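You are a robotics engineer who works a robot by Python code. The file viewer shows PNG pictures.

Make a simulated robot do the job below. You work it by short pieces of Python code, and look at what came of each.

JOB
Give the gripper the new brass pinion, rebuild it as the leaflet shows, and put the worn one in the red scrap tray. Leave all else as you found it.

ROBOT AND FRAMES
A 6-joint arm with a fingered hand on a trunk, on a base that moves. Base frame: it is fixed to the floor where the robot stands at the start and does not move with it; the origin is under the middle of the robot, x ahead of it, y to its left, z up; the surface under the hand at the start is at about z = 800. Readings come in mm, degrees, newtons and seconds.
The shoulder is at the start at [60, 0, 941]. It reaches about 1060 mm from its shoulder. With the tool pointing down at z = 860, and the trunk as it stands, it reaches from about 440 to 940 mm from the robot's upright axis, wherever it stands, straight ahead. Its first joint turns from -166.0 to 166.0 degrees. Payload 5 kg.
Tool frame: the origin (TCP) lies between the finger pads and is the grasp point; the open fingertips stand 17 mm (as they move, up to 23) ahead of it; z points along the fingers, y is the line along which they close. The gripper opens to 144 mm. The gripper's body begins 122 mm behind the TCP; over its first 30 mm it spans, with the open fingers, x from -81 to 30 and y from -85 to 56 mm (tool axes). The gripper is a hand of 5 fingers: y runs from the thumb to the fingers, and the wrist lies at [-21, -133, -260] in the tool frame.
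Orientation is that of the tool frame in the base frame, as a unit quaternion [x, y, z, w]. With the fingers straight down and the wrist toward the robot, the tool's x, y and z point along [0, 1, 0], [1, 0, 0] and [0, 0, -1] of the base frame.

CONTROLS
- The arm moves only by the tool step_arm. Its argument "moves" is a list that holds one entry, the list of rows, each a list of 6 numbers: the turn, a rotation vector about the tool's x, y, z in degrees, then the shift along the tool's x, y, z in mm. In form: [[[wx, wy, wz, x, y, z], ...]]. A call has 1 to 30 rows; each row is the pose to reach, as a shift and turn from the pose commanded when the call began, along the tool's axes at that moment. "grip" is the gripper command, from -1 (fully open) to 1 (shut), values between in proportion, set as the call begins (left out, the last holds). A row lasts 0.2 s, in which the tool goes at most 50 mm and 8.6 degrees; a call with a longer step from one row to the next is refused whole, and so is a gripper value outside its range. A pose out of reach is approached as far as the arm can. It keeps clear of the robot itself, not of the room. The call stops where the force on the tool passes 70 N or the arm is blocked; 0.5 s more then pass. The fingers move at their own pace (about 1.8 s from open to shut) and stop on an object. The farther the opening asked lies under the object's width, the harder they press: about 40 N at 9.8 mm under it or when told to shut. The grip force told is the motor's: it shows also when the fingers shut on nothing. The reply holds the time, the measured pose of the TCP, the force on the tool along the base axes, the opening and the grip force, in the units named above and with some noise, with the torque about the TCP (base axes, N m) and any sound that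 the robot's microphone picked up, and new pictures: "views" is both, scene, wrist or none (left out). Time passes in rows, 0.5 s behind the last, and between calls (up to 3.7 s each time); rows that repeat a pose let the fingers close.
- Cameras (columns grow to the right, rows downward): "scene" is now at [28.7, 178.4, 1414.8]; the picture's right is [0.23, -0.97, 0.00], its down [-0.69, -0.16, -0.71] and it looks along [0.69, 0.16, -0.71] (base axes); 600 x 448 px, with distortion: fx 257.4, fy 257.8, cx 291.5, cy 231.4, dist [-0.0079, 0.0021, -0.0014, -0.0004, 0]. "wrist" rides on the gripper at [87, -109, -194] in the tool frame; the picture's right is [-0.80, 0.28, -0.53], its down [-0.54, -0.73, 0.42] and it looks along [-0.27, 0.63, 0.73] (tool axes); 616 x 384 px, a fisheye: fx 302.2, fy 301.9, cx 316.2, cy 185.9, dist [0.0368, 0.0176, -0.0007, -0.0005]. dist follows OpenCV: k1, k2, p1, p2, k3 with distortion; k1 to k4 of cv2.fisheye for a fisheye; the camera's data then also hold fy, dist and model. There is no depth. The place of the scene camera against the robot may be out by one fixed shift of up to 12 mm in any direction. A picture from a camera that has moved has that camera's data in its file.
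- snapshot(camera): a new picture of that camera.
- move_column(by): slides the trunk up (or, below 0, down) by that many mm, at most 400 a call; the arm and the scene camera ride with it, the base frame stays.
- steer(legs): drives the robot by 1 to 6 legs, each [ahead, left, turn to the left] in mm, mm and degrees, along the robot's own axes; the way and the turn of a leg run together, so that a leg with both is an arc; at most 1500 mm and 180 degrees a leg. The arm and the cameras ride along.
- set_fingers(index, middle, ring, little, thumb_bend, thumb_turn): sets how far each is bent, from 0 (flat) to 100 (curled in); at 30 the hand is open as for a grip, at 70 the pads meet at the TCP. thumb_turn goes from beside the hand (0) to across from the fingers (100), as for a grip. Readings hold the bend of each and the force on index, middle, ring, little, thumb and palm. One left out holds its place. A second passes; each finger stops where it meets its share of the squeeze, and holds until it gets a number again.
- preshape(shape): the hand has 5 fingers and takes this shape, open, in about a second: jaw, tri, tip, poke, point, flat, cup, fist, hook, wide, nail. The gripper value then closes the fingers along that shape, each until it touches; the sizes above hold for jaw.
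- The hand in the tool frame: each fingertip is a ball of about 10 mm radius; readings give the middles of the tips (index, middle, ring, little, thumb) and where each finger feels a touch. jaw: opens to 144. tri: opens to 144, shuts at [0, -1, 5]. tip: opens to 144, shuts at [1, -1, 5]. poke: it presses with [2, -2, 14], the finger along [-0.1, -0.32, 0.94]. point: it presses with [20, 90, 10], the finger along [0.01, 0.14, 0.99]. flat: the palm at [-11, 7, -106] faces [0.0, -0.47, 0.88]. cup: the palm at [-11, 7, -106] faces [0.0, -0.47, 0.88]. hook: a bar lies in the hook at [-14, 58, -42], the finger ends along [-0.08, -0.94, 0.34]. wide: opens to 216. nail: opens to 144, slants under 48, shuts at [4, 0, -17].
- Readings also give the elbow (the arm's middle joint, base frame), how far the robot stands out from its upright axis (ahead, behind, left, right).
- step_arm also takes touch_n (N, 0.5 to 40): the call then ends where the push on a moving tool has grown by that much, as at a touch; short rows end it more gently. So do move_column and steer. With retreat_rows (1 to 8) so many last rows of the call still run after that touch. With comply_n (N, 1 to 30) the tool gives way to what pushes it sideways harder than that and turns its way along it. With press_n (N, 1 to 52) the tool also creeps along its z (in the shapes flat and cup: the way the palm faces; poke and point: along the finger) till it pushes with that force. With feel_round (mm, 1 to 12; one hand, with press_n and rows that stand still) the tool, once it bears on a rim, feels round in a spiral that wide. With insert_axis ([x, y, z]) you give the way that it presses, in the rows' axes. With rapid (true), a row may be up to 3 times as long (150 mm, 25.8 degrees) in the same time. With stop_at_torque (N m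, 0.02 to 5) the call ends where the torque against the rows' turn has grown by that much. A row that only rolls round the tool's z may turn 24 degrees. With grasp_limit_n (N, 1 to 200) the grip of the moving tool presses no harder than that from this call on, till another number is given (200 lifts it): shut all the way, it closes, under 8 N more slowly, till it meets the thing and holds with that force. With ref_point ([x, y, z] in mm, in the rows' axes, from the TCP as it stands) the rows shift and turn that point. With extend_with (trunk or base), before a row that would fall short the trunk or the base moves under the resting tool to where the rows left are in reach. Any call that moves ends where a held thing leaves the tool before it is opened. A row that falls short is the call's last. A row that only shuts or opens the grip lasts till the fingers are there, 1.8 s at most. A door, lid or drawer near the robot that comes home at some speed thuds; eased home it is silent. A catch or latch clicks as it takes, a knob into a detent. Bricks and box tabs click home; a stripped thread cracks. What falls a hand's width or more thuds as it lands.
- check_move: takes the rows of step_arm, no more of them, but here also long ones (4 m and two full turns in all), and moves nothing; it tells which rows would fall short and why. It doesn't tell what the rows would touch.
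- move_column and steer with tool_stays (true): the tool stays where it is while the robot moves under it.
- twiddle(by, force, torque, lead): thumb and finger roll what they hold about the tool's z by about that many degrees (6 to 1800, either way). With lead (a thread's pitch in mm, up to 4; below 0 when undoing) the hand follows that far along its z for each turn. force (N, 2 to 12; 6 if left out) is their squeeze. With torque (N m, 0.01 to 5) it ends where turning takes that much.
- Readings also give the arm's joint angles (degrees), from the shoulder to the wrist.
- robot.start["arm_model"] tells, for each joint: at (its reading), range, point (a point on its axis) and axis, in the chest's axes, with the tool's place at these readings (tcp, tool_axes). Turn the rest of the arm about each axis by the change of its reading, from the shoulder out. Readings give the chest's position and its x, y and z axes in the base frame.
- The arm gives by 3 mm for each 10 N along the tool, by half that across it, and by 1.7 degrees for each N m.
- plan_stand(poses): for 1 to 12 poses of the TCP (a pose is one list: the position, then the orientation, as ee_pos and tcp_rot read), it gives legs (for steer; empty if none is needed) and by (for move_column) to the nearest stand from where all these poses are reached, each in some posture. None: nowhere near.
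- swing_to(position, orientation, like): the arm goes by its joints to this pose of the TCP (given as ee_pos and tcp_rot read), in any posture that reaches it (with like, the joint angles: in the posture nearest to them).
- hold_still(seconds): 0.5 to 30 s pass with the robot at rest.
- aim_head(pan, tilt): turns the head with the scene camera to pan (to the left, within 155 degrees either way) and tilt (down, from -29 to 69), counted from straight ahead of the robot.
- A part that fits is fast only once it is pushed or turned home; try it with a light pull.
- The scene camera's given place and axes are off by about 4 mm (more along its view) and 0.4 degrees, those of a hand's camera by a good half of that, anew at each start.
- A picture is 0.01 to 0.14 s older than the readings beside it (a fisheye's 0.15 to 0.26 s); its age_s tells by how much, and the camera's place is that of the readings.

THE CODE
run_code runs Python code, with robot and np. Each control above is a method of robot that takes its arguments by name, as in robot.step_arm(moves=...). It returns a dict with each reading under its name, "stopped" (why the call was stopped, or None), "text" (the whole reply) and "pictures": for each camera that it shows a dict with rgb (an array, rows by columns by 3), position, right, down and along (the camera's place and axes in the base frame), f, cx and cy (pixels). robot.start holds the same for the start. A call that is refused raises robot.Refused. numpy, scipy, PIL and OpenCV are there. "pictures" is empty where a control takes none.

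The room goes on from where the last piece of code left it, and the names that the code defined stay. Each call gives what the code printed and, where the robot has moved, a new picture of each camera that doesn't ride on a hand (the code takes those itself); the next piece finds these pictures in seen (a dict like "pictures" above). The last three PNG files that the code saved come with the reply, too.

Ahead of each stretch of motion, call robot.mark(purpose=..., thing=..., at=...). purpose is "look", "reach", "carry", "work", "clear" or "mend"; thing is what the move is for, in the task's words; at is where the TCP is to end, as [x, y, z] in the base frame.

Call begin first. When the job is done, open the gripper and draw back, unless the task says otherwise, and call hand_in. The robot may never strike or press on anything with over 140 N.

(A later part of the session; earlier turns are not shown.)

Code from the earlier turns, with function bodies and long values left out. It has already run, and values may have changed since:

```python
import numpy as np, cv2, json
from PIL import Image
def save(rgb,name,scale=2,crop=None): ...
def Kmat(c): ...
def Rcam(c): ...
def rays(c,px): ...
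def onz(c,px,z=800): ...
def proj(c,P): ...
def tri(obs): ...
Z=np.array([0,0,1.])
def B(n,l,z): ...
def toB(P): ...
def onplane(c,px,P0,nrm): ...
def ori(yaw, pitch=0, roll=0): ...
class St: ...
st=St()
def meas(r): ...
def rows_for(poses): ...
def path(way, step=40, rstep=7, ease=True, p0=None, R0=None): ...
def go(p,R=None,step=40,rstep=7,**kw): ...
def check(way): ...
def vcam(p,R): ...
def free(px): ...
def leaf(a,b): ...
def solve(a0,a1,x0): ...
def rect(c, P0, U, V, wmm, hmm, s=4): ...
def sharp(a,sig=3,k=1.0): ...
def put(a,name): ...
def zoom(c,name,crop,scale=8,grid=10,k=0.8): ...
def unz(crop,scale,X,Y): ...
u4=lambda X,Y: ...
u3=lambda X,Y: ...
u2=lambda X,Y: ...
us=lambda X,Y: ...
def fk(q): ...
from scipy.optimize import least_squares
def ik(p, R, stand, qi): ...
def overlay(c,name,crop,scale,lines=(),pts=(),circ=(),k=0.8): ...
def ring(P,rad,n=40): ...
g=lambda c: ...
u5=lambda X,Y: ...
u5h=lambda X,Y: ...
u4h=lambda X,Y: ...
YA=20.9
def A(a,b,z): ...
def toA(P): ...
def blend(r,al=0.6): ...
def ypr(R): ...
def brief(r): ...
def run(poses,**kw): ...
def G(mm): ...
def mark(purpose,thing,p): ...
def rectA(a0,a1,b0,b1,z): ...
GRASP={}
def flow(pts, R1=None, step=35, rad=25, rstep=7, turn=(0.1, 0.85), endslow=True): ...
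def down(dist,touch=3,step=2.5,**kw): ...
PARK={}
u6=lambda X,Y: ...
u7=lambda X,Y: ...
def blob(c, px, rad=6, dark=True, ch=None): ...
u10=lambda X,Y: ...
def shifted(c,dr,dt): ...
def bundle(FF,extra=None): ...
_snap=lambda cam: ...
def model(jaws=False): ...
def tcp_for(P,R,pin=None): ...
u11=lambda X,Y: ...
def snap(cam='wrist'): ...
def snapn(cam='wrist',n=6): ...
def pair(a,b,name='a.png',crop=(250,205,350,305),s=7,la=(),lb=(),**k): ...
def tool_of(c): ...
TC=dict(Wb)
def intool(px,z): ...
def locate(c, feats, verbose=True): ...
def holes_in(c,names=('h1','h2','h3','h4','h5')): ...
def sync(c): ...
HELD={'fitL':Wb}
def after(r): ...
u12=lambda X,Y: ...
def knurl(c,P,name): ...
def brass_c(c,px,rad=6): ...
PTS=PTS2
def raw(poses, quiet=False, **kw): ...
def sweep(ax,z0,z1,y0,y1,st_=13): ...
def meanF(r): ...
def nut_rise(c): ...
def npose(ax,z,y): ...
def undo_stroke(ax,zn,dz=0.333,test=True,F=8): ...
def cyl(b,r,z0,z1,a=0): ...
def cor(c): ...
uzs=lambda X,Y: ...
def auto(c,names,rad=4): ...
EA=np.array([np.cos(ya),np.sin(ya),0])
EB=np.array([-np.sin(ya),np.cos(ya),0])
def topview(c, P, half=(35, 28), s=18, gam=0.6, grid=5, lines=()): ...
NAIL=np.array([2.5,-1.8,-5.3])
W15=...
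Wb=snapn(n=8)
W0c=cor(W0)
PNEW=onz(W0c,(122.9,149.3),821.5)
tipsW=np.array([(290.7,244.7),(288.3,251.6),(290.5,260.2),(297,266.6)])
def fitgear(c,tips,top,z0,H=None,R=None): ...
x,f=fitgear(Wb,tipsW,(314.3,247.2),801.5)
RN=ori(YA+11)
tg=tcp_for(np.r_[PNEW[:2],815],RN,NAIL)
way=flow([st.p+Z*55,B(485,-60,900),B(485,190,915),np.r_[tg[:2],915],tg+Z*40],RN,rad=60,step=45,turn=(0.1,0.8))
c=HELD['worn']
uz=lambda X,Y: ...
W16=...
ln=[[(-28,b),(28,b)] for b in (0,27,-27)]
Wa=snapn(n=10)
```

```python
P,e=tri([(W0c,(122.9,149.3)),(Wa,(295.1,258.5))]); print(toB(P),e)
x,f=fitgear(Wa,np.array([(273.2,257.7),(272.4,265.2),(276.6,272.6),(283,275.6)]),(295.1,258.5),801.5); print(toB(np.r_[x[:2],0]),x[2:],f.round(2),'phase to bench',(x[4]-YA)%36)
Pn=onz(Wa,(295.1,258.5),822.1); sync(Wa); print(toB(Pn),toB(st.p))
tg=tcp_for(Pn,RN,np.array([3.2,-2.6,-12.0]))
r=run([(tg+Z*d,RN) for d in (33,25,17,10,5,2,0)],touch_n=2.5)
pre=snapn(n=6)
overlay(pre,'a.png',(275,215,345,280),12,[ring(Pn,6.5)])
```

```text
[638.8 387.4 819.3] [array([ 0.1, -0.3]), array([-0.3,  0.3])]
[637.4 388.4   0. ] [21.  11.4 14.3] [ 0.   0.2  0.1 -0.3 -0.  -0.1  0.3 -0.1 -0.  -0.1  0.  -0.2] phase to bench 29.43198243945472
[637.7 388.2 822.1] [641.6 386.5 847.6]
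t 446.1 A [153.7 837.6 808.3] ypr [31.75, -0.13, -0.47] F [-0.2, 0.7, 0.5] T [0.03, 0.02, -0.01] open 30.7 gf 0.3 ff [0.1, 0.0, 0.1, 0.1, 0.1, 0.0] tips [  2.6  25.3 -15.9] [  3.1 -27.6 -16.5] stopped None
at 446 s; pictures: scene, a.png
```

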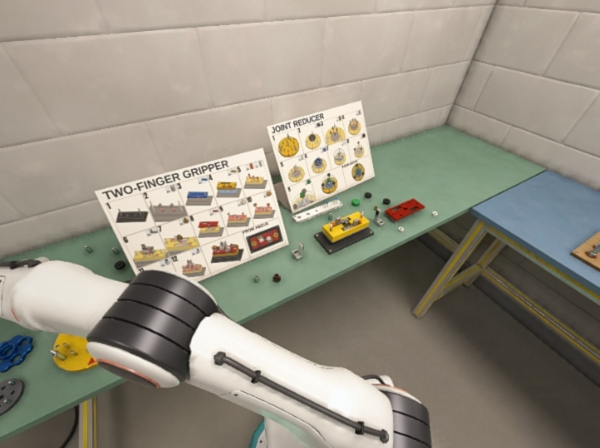

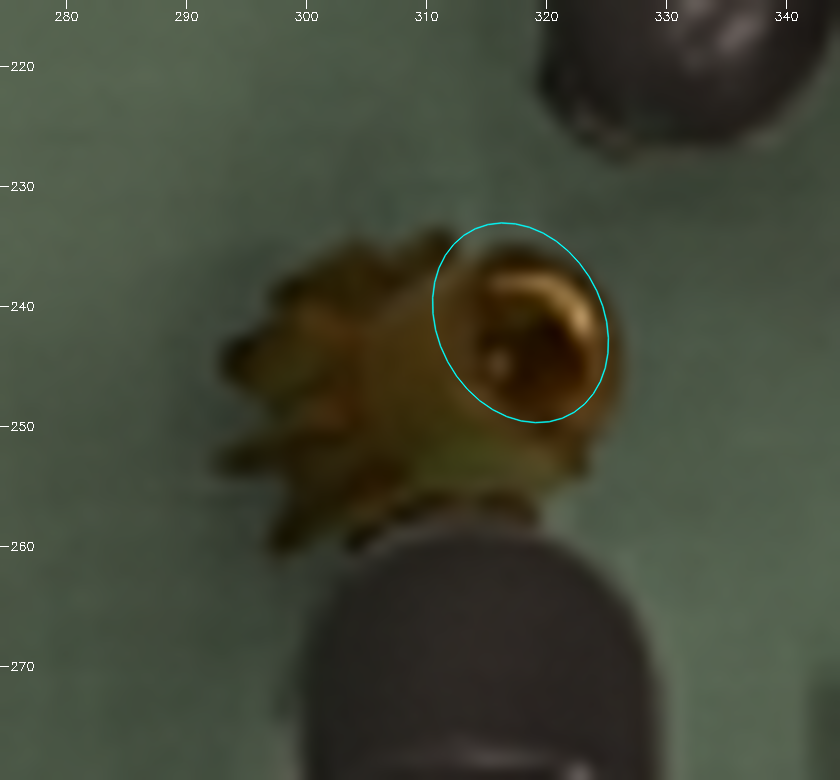

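```python
print(intool((318.8,243.3),-13.5))
st.p=0.5*(st.p+meas(r)[0]); p1=np.r_[st.p[:2],810.6]+st.R@np.array([0.5,0.5,0])
r=run([(p1,st.R)]*9,grip=1,grasp_limit_n=6)
Wa=snapn(n=4); GRASP['new']=dict(pose=meas(r),img=Wa,pre=pre,r=r)
pair(pre,Wa,crop=(275,210,350,285),s=9)
```

```text
[  4.5  -1.9 -13.5]
t 448.4 A [154.7 836.9 812. ] ypr [31.75, -0.13, -0.47] F [-0.7, -0.4, 2.8] T [-0.02, 0.01, 0.01] open 5.4 gf 6.3 ff [5.9, 0.0, 0.0, 0.0, 5.3, 0.1] tips [  4.5  10.6 -16.2] [  3.6 -17.2 -17.5] stopped None
    ['mean force: [0.07, -0.1, 1.06]', 'touch: [[4.9, 2.7, -9.3], -, -, -, [6.4, -9.4, -7.7]]']
at 448 s; pictures: scene, a.png
```

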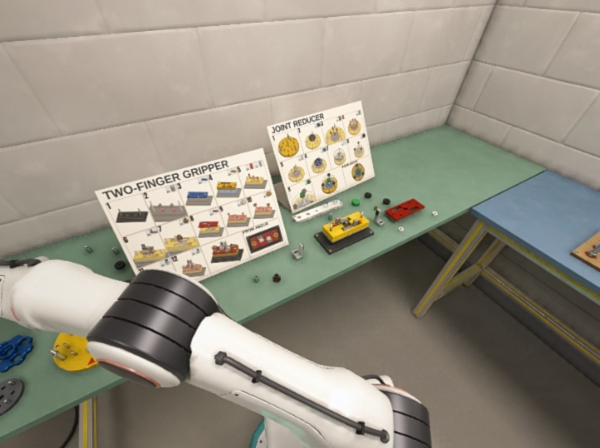

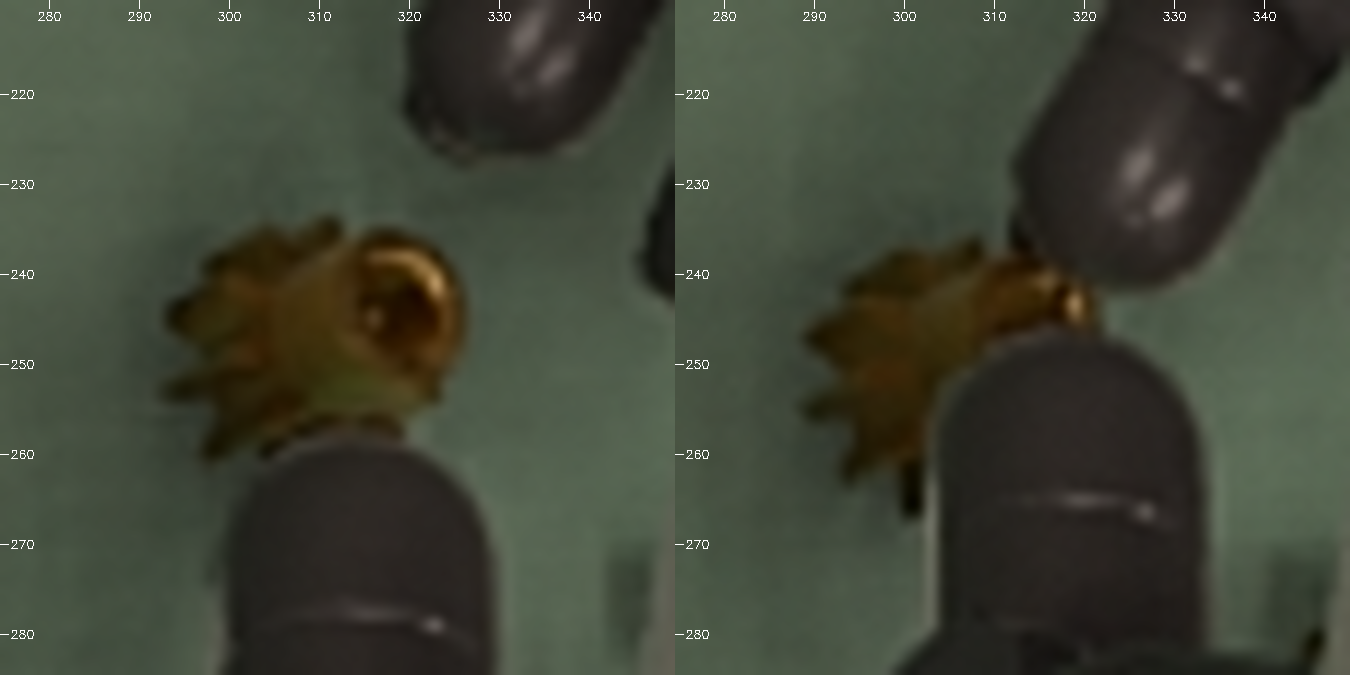

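```python
mark('carry','new brass pinion',A(0,-3,853))
p0=st.p.copy()
r=run([(p0+Z*d,st.R) for d in (2,5,8,11)])
Wb=snapn(n=8)
pair(PARK['worn']['img'],Wb,crop=(275,215,345,285),s=10)
put(255*(np.asarray(Image.open('a.png'))/255.)**0.7,'a.png')
```

```text
t 450.1 A [155.5 837.4 824.3] ypr [31.75, -0.13, -0.47] F [-0.2, -0.9, 0.8] T [0.0, -0.02, -0.01] open 3.0 gf 6.3 ff [5.3, 0.0, 0.1, 0.0, 4.9, 0.0] tips [  5.1   9.9 -15.4] [  2.7 -15.6 -18.1] stopped None
    ['touch: [[6.7, 4.5, -6.7], -, -, -, [6.5, -8.7, -6.6]]']
at 450 s; pictures: scene, a.png
```

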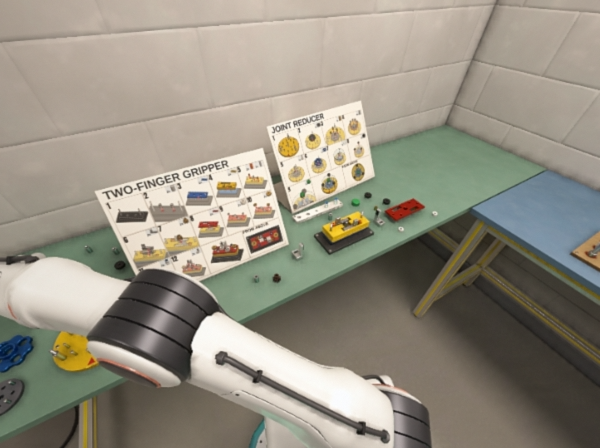

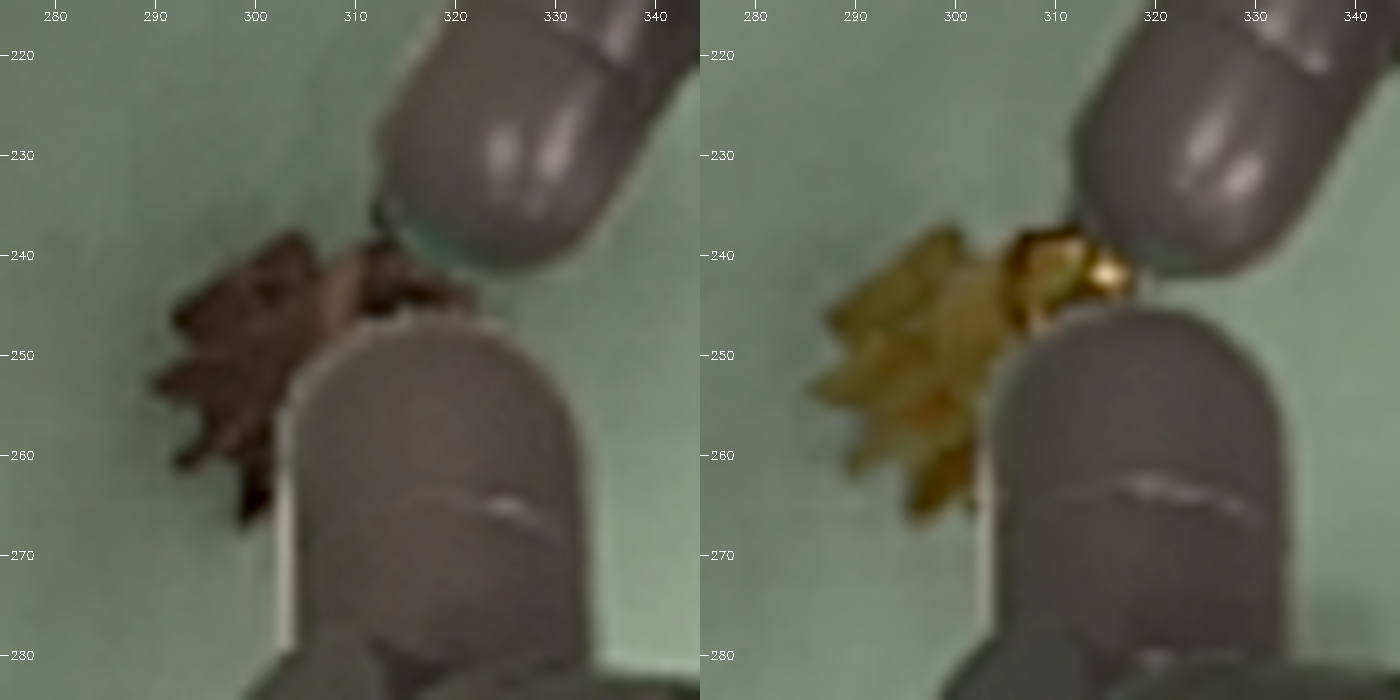

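```python
r=robot.hold_still(seconds=1.5); brief(r)
Wc=snapn(n=10)
def gearlines(cen,axis,phase,H=20.6,R=11.6,ht=12):
    # in the tool frame; cen is the middle of the hub's top, axis points down it; phase: of a tooth, anticlockwise from the hand's y as seen from above
    ax_=np.array(axis,float); ax_/=np.linalg.norm(ax_); e1=np.array([0,1.,0])-ax_*ax_[1]; e1/=np.linalg.norm(e1); e2=np.cross(e1,ax_)
    t=np.linspace(0,2*np.pi,40); out=[cen+6.5*(np.outer(np.cos(t),e1)+np.outer(np.sin(t),e2))]; tips=[]
    for k in range(10):
        an=np.radians(phase+36*k); d=np.cos(an)*e1+np.sin(an)*e2
        out.append(np.array([cen+ax_*H+R*d,cen+ax_*(H-ht)+R*d,cen+ax_*(H-ht)+7.5*d])); tips.append(cen+ax_*H+R*d)
    return out,np.array(tips)
def astool(c): return dict(TC,rgb=c['rgb'])
def fithand(tips,top,ztop,xy=None):
    def f(x):
        _,T=gearlines(np.r_[x[:2],x[5]],[x[2],x[3],1],x[4]); px=proj(TC,T)
        d=np.array([px[np.argmin(np.linalg.norm(px-t,axis=1))]-t for t in tips]).ravel()
        return np.r_[d/0.4,(proj(TC,np.r_[x[:2],x[5]])[0]-top)/0.5,x[2]/0.06,x[3]/0.06,(x[5]-ztop)/1.0,(x[:2]-xy)/0.8]
    best=min((least_squares(f,[xy[0],xy[1],0,0,ph,ztop]) for ph in (0,9,18,27)),key=lambda s:s.cost); return best.x,best.fun
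x,f=fithand(np.array([(287,246.4),(285.2,253.7),(289,262),(296,266.9)]),np.array([311.6,245.7]),-9,np.array([6.3,-2.2]))
with np.printoptions(precision=2): print(x,f)
a=overlay(astool(Wc),None,(275,220,335,280),13,gearlines(np.r_[x[:2],x[5]],[x[2],x[3],1],x[4])[0]); b=overlay(Wc,None,(275,220,335,280),13)
put(255*(np.hstack([a,b])/255.)**0.7,'a.png')
```

```text
t 451.6 A [155.6 837.5 823.9] ypr [31.75, -0.13, -0.47] F [-0.6, -0.9, -0.6] T [-0.02, 0.0, 0.03] open 3.0 gf 5.8 ff [5.2, 0.0, 0.1, 0.0, 4.8, 0.1] tips [  5.1   9.9 -15.4] [  2.7 -15.6 -18.1] stopped None
    ['mean force: [0.25, -0.11, -0.25]', 'touch: [[6.0, 4.0, -5.7], -, -, -, [7.0, -8.6, -7.5]]']
[ 6.71 -3.25 -0.02 -0.08  9.94 -7.52] [-0.49 -1.62  0.54  0.1   0.    0.2   0.36  1.06  0.15 -0.27 -0.26 -1.27  1.48  0.51 -1.31]
at 452 s; pictures: scene, a.png
```

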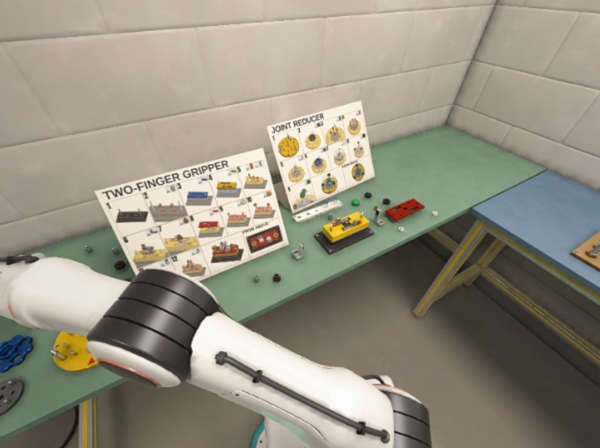

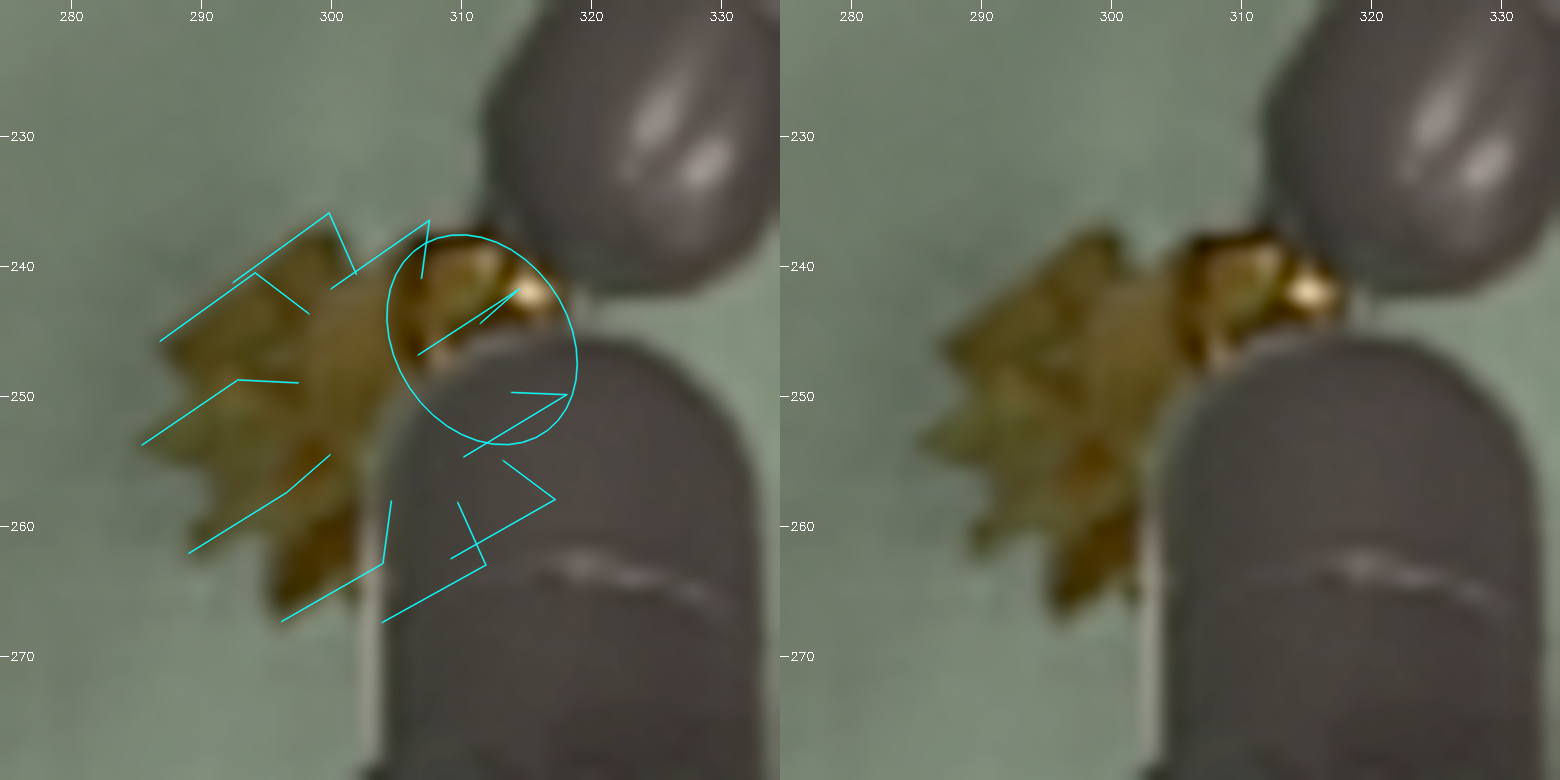

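```python
GP=x.copy()
def gbot(x): ax_=np.array([x[2],x[3],1]); return np.r_[x[:2],x[5]]+20.6*ax_/np.linalg.norm(ax_)
RI=ori(YA-41)
tg=tcp_for(A(0,0.3,873),RI,gbot(GP)); print(toA(tg))
way=flow([st.p+Z*92,B(490,200,918),B(490,-250,918),np.r_[tg[:2],918],tg],RI,rad=55,step=42,turn=(0.2,0.85))
print(len(way)); check(way)
```

```text
[ -0.6  -7.7 886. ]
26
every row is in reach
fingertips at the last pose, as now bent (base frame): [[639.0, -264.0, 901.0], [622.0, -275.0, 970.0], [611.0, -297.0, 979.0], [604.0, -312.0, 987.0], [614.0, -257.0, 904.0]]
at 452 s; pictures: scene
```

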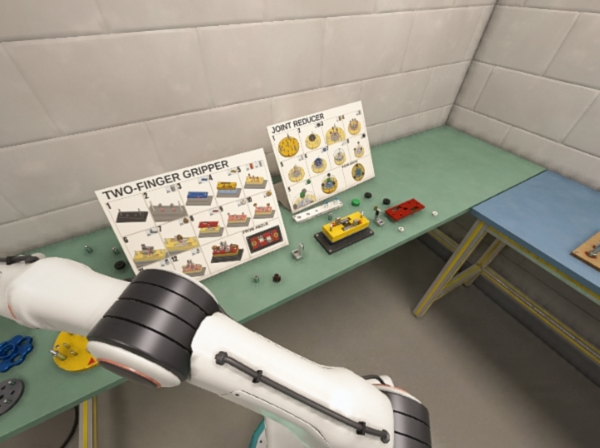

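```python
r=run(way)
Wa=snapn(n=10)
a=overlay(Wa,None,(190,170,370,340),7.5); put(255*(a/255.)**0.8,'a.png')
```

```text
t 458.0 A [  3.1  -9.6 885.6] ypr [-19.79, -0.06, 0.32] F [-0.2, -0.5, -0.2] T [0.01, -0.02, 0.02] open 2.8 gf 5.7 ff [5.6, 0.0, 0.0, 0.1, 5.2, 0.0] tips [  5.   10.4 -16. ] [  2.7 -15.6 -18.1] stopped None
    ['touch: [[5.8, 3.9, -7.2], -, -, -, [8.3, -9.9, -6.9]]']
at 458 s; pictures: scene, a.png
```

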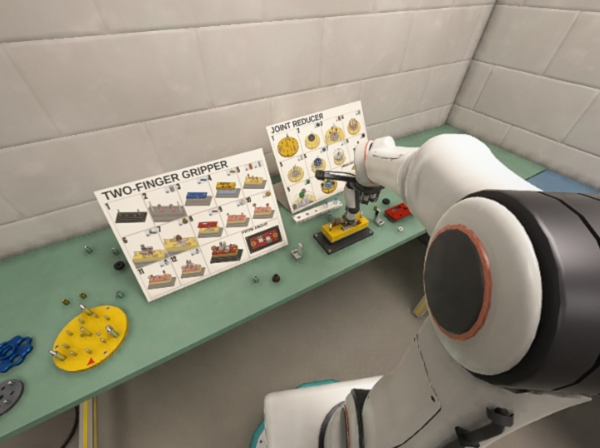

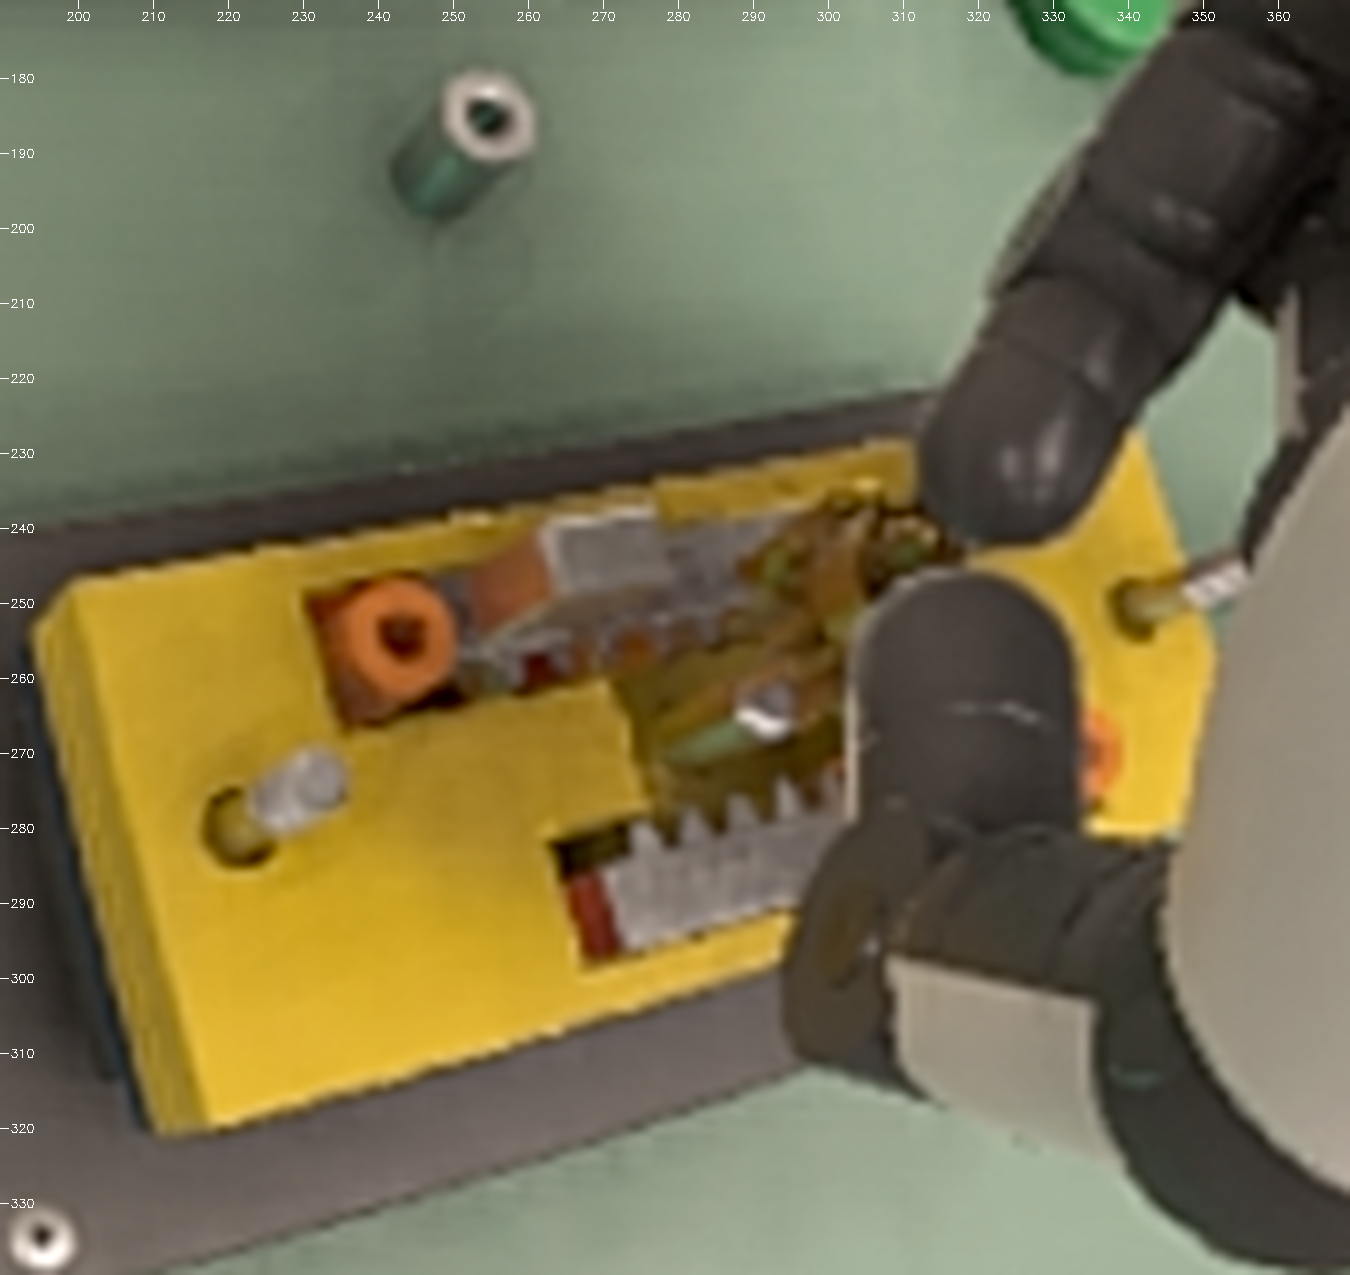

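```python
uz=lambda X,Y:unz((190,170),7.5,X,Y)
W17=locate(Wa,[(PTS['bufL'],uz(403,637)),(PTS['pin'],uz(767,706)),(PTS['bush'],uz(489,116)),(PTS['scrFL'],uz(43,1238))]+holes_in(Wa,('h1','h2','h3')))
p_,R_=tool_of(W17); print('bottom at',toA(p_+R_@gbot(GP)),ypr(R_))
Wa=snapn(n=20)
a=overlay(astool(Wa),None,(275,225,325,275),15,gearlines(np.r_[GP[:2],GP[5]],[GP[2],GP[3],1],GP[4])[0]); b=overlay(Wa,None,(275,225,325,275),15)
put(255*(np.hstack([a,b])/255.)**0.7*1.2,'a.png')
put(topview(W17,A(0,0,855),half=(38,25),s=15,lines=ln),'b.png')
```

```text
locate [-0.02, -0.07, -0.01, -0.35, -1.27, -0.58] res [[0.0, -0.4], [0.1, -0.3], [0.1, 0.2], [-0.3, 0.4], [-0.0, 0.0], [-0.0, 0.0], [0.0, 0.0]] tcp moves [0.8 1.1 0.6] tcp A [  4.3  -9.5 886.1]
bottom at [  4.7  -1.5 873.1] [-19.7  -0.    0.4]
at 458 s; pictures: a.png, b.png
```

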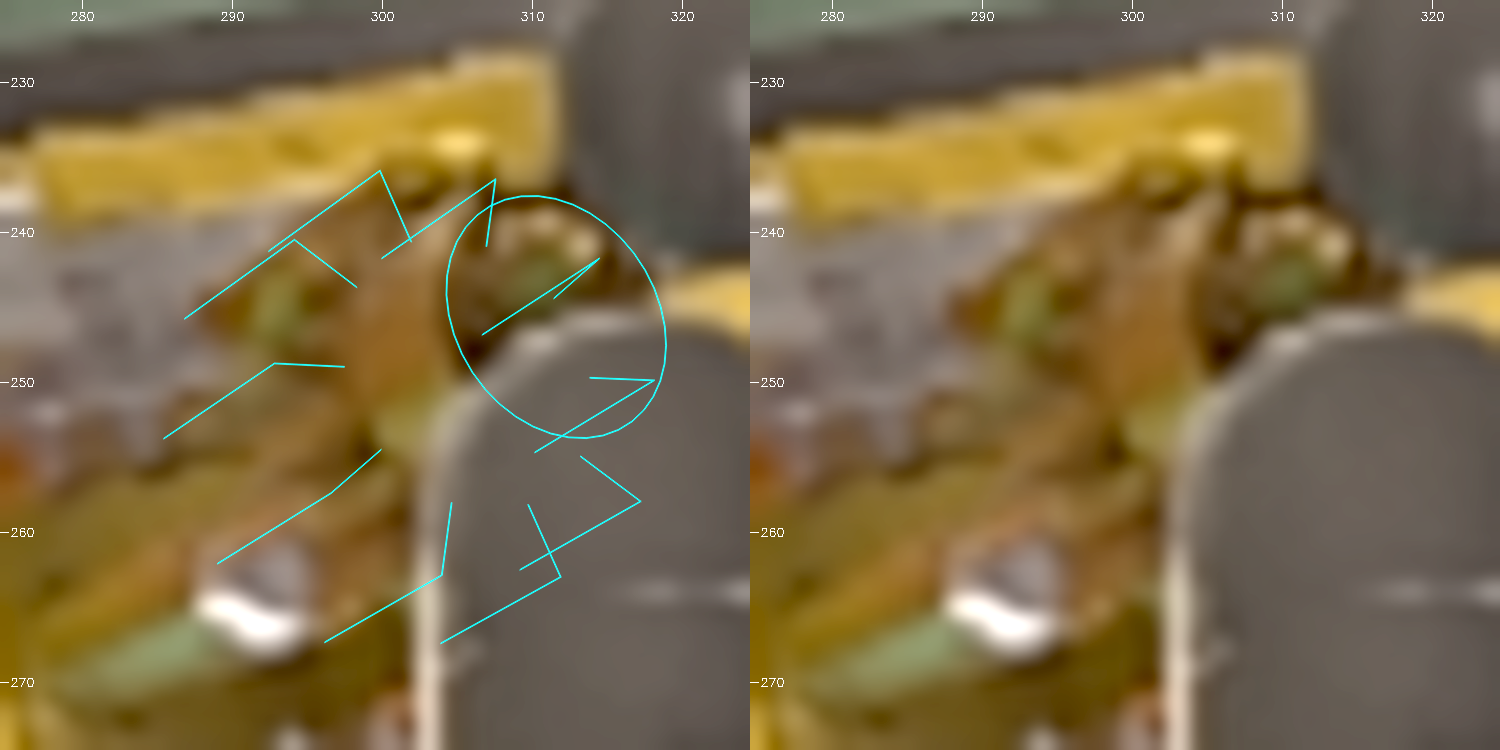

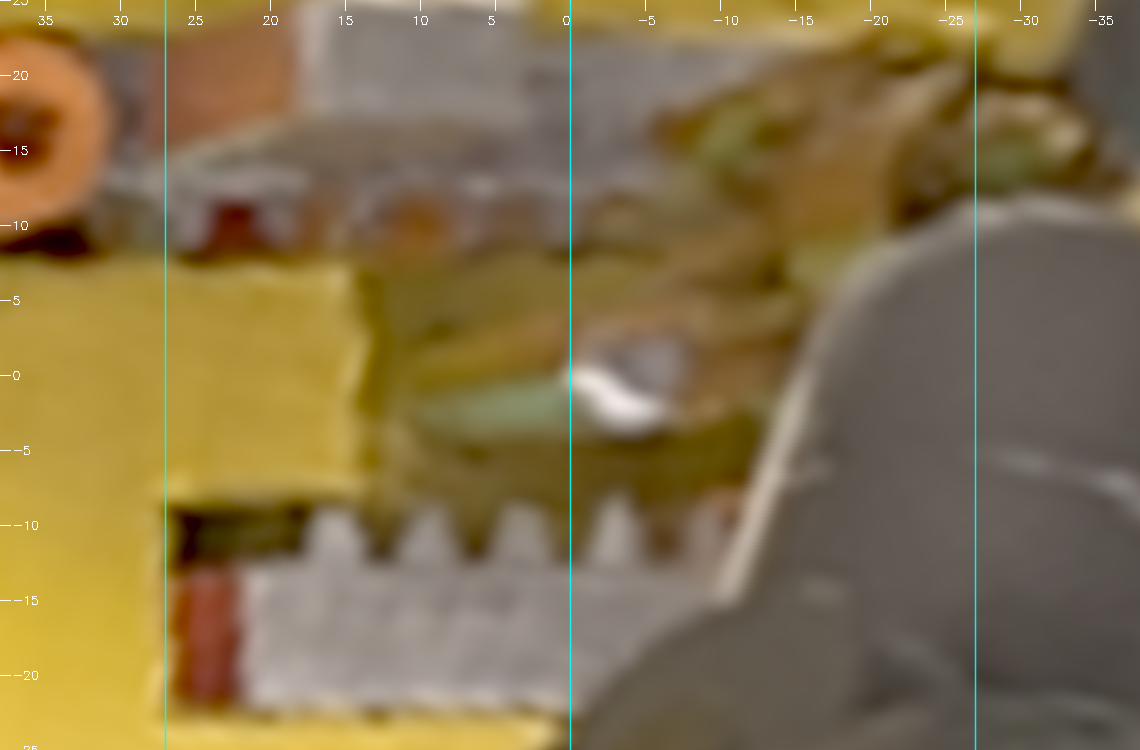

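```python
x,f=fithand(np.array([(287.6,245.4),(285.8,253.1),(289.6,261.3),(296.8,266.1)]),np.array([311.4,245.6]),-8,np.array([6.7,-2.8]))
with np.printoptions(precision=2): print(x,gbot(x))
GP=x.copy(); PINTOP=A(-0.2,0.3,863)
sync(W17)
r=go(tcp_for(PINTOP+Z*3.5,RI,gbot(GP)),RI,step=4)
Wa=snapn(n=10)
def feats_std(c):
    o=holes_in(c,('h1','h2','h3'))
    o.append((PTS['bufL'],blob(c,proj(c,PTS['bufL'])[0],4)[0]))
    return o
def screw(c,k):
    # middle of a bright screw head on the dark base
    im=np.asarray(c['rgb'],float).mean(2); x,y=proj(c,PTS[k])[0]; rad=3.8*302/np.linalg.norm(PTS[k]-c['position'])+3
    for it in range(4):
        x0,y0=int(round(x)),int(round(y)); n=int(rad)+2; yy,xx=np.mgrid[y0-n:y0+n+1,x0-n:x0+n+1]; v=im[yy,xx]; d=np.hypot(xx-x,yy-y)
        bg=np.median(v[(d>rad-1)&(d<rad+0.5)]); wv=np.clip((v-bg-12)/30,0,1); wv[d<2.3]=1; wv*=d<rad; x,y=(wv*xx).sum()/wv.sum(),(wv*yy).sum()/wv.sum()
    return (PTS[k],np.array([x,y]))
W18=locate(Wa,feats_std(Wa)+[screw(Wa,'scrFL')])
p_,R_=tool_of(W18); print('bottom at',toA(p_+R_@gbot(GP)),ypr(R_))
a=overlay(astool(Wa),None,(270,225,325,280),14,gearlines(np.r_[GP[:2],GP[5]],[GP[2],GP[3],1],GP[4])[0]); b=overlay(W18,None,(270,225,325,280),14,[ring(PINTOP,3.5)])
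put(255*(np.hstack([a,b])/255.)**0.7*1.2,'a.png')
```

```text
[ 6.78 -3.16 -0.04 -0.01 11.44 -7.33] [ 6.03 -3.42 13.25]
t 459.2 A [ -4.1  -3.7 879.6] ypr [-20.2, 0.19, -0.13] F [-0.1, -0.9, -1.1] T [0.02, 0.01, -0.01] open 2.8 gf 6.7 ff [5.6, 0.0, 0.0, 0.1, 5.3, 0.0] tips [  5.   10.4 -16. ] [  2.7 -15.6 -18.1] stopped None
    ['touch: [[5.6, 3.4, -6.0], -, -, -, [9.2, -9.7, -6.7]]']
locate [-0.1, 0.0, -0.07, -0.05, -0.04, 0.93] res [[0.1, 0.2], [-0.1, 0.1], [-0.0, 0.2], [0.2, -0.4], [-0.2, 0.0]] tcp moves [ 0.1 -0.5 -0.8] tcp A [ -1.6  -4.3 879.3]
bottom at [ -0.2   2.4 866. ] [-20.2  -0.1  -0.1]
at 459 s; pictures: scene, a.png
```

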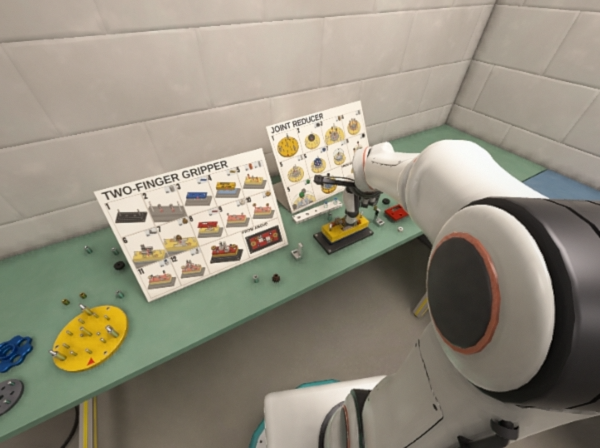

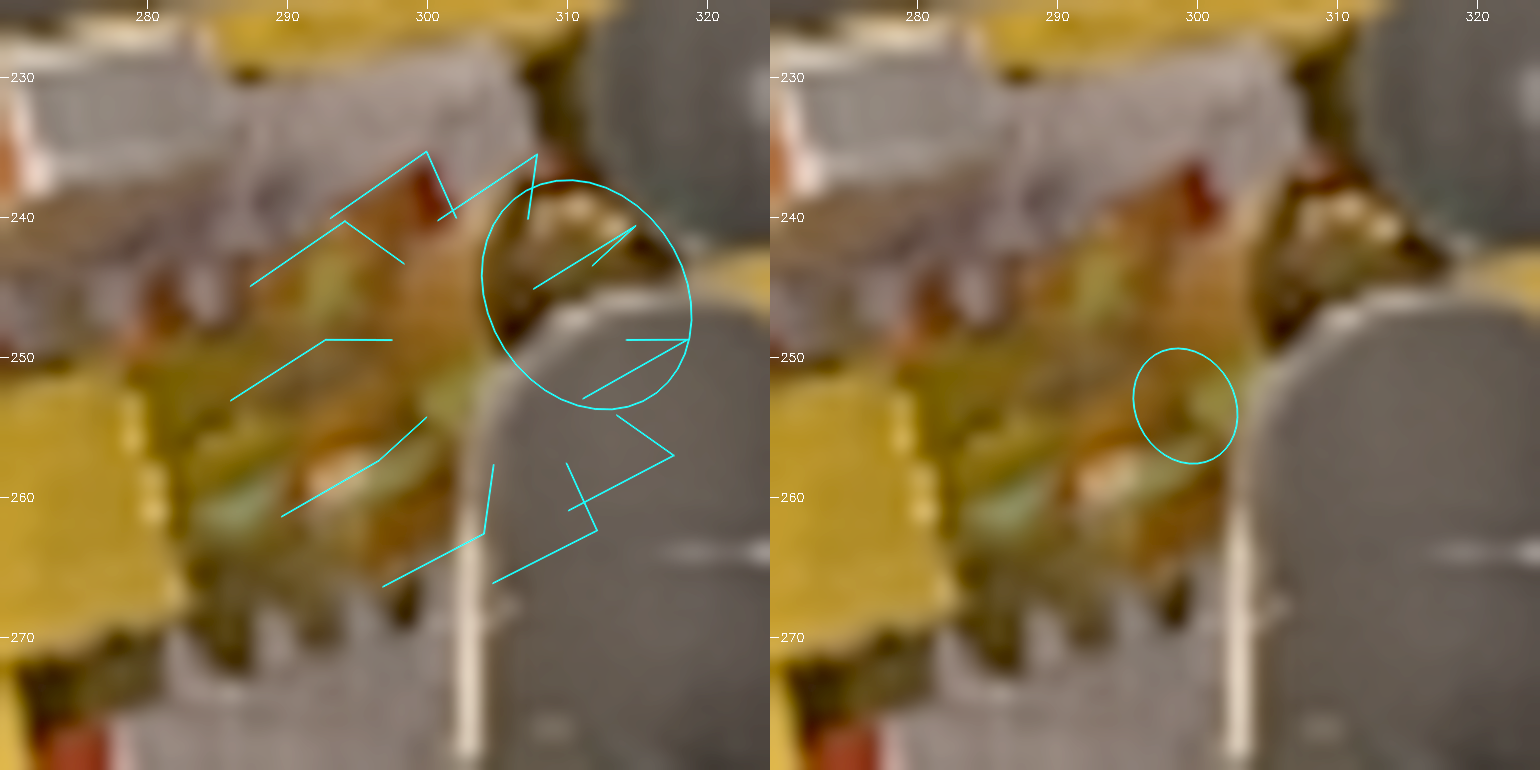

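```python
sync(W18)
tg=tcp_for(PINTOP+EB*0.3,RI,gbot(GP)); z0=st.p[2]
r=run([(np.r_[tg[:2],z0-0.3],RI)]*2)
Wa=snapn(n=6); W19=locate(Wa,feats_std(Wa)+[screw(Wa,'scrFL')]); p_,R_=tool_of(W19); print('bottom at',toA(p_+R_@gbot(GP)))
```

```text
t 459.6 A [ -3.6  -6.4 879.8] ypr [-20.36, 0.12, -0.22] F [0.6, 0.5, -1.1] T [0.02, 0.01, 0.02] open 2.8 gf 6.4 ff [5.6, 0.0, 0.1, 0.1, 5.1, 0.0] tips [  5.   10.4 -16. ] [  2.7 -15.6 -18.1] stopped None
    ['touch: [[5.9, 3.5, -6.2], -, -, -, [7.8, -9.8, -6.8]]']
locate [0.02, -0.15, -0.11, -1.22, -1.28, 0.42] res [[-0.2, 0.2], [-0.1, 0.2], [0.0, 0.1], [0.2, -0.8], [-0.1, 0.0]] tcp moves [ 1.4  1.6 -0.7] tcp A [ -1.9  -5.6 878.4]
bottom at [ -0.5   1.2 865.1]
at 460 s; pictures: scene
```

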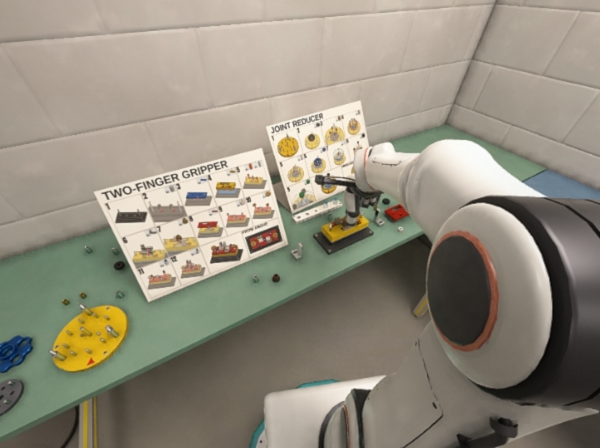

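```python
Wa=snapn(n=6); W19=locate(Wa,feats_std(Wa)+[screw(Wa,'scrFL')]); p_,R_=tool_of(W19); bb=p_+R_@gbot(GP); print('bottom at',toA(bb))
mark('work','new brass pinion',A(-1,-6,855))
cor_=np.r_[(PINTOP-bb)[:2],0]*0.8; p0=st.p.copy()
r=run([(p0+cor_-Z*d,RI) for d in np.arange(0.5,26,1.25)],touch_n=2)
Wa=snapn(n=8); W20=locate(Wa,feats_std(Wa)+[screw(Wa,'scrFL')]); p_,R_=tool_of(W20); print('bottom at',toA(p_+R_@gbot(GP)))
a=overlay(astool(Wa),None,(270,220,330,280),12,gearlines(np.r_[GP[:2],GP[5]],[GP[2],GP[3],1],GP[4])[0]); b=overlay(W20,None,(270,220,330,280),12)
put(255*(np.hstack([a,b])/255.)**0.7*1.2,'a.png')
```

```text
locate [0.02, -0.15, -0.1, -1.22, -1.28, 0.39] res [[-0.2, 0.2], [-0.1, 0.2], [0.0, 0.1], [0.2, -0.8], [-0.1, 0.0]] tcp moves [ 1.4  1.6 -0.6] tcp A [ -1.9  -5.6 878.4]
bottom at [ -0.5   1.2 865.1]
t 461.2 A [ -4.4  -6.6 875.6] ypr [-20.2, 0.03, -0.16] F [1.0, -0.4, -0.2] T [0.01, -0.02, -0.05] open 3.6 gf 6.8 ff [5.7, 0.0, 0.0, 0.0, 5.6, 0.0] tips [  5.   10.4 -16. ] [  2.7 -15.6 -18.1] stopped stopped in row 5: the force on the tool changed by as much as was asked; the commanded pose now lies on the row's line, as far along as the tool got
    ['touch: [[5.7, 4.6, -6.7], -, -, -, [7.5, -9.1, -6.7]]', "stopped in row 5: the force on the tool changed by as much as was asked; the commanded pose now lies on the row's line, as far along as the tool got"]
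locate [-0.06, -0.06, -0.13, -0.48, -0.24, 0.89] res [[-0.1, 0.1], [-0.1, 0.3], [0.1, 0.2], [0.2, -0.5], [-0.1, -0.0]] tcp moves [ 0.4  0.1 -1. ] tcp A [ -2.7  -6.5 875.6]
bottom at [ -1.3   0.3 862.4]
at 461 s; pictures: scene, a.png
```

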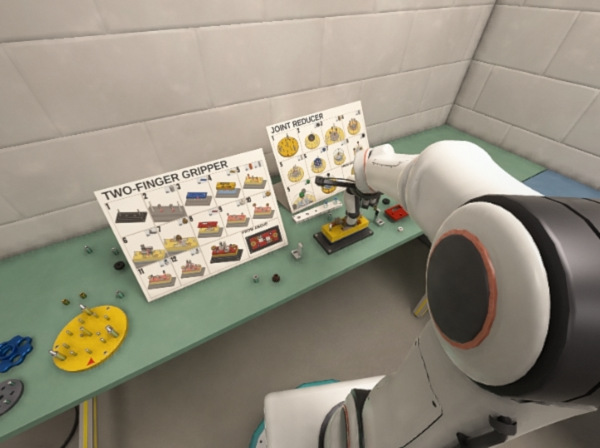

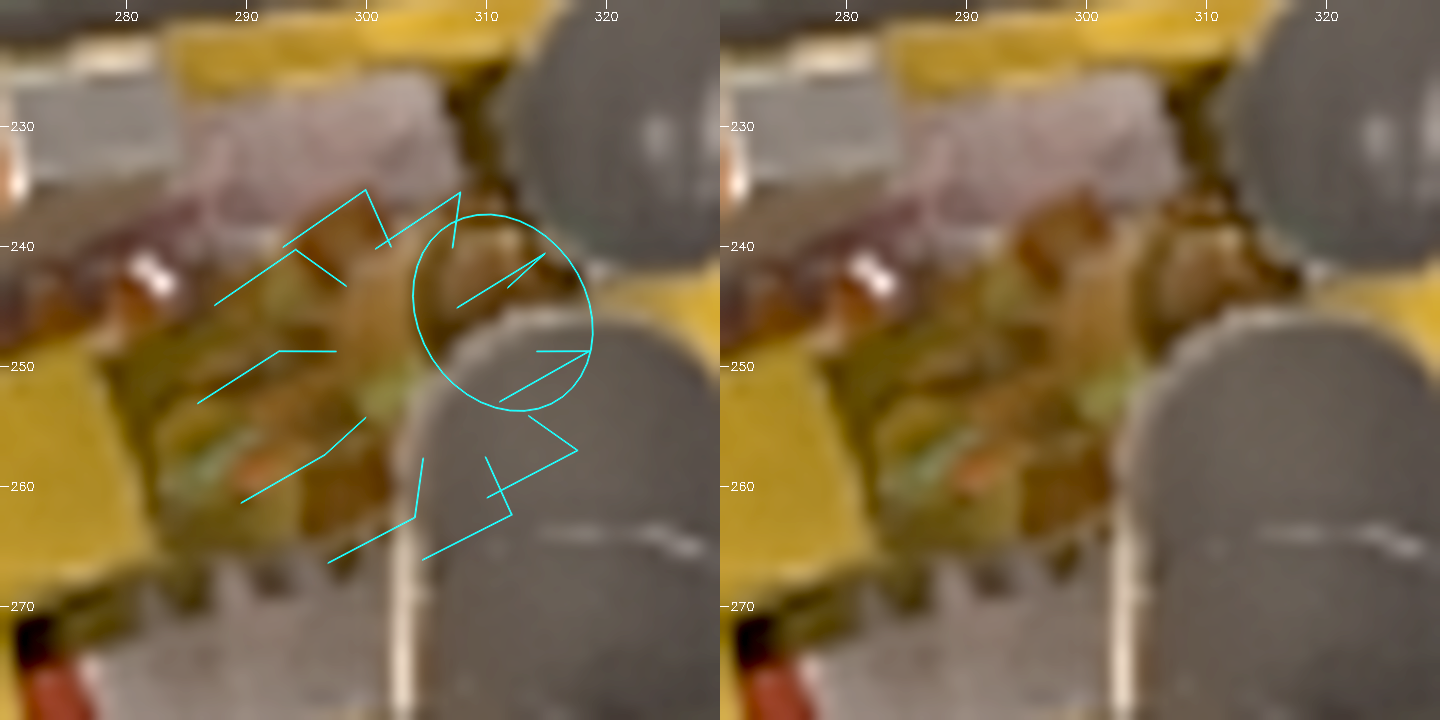

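```python
p0=st.p.copy(); cor_=EA*1.1+EB*0.4
r=run([(p0+cor_-Z*d,RI) for d in np.r_[-0.3,np.arange(0.5,22,1.25)]],touch_n=2.5)
Wa=snapn(n=8); W20=locate(Wa,feats_std(Wa)+[screw(Wa,'scrFL')]); p_,R_=tool_of(W20); print('bottom at',toA(p_+R_@gbot(GP)))
a=overlay(astool(Wa),None,(270,220,330,280),12,gearlines(np.r_[GP[:2],GP[5]],[GP[2],GP[3],1],GP[4])[0]); b=overlay(W20,None,(270,220,330,280),12)
put(255*(np.hstack([a,b])/255.)**0.7*1.2,'a.png')
```

```text
t 465.8 A [ -3.4  -6.2 854. ] ypr [-20.2, 0.03, -0.16] F [-0.4, 0.0, 0.5] T [-0.01, 0.01, -0.02] open 3.6 gf 6.2 ff [5.2, 0.1, 0.0, 0.0, 5.2, 0.0] tips [  5.   10.4 -16. ] [  2.7 -15.6 -18.1] stopped stopped in row 19: the force on the tool changed by as much as was asked; the commanded pose now lies on the row's line, as far along as the tool got
    ['touch: [[6.3, 3.6, -7.3], -, -, -, [7.3, -9.6, -8.1]]', "stopped in row 19: the force on the tool changed by as much as was asked; the commanded pose now lies on the row's line, as far along as the tool got"]
locate [-0.04, -0.01, -0.01, 0.24, -0.8, 0.61] res [[-0.2, -0.0], [-0.0, 0.2], [0.0, 0.3], [0.5, -0.3], [-0.3, -0.1]] tcp moves [ 0.8 -0.3 -0. ] tcp A [ -1.4  -7.4 855.1]
bottom at [  0.   -0.6 841.9]
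at 466 s; pictures: scene, a.png
```

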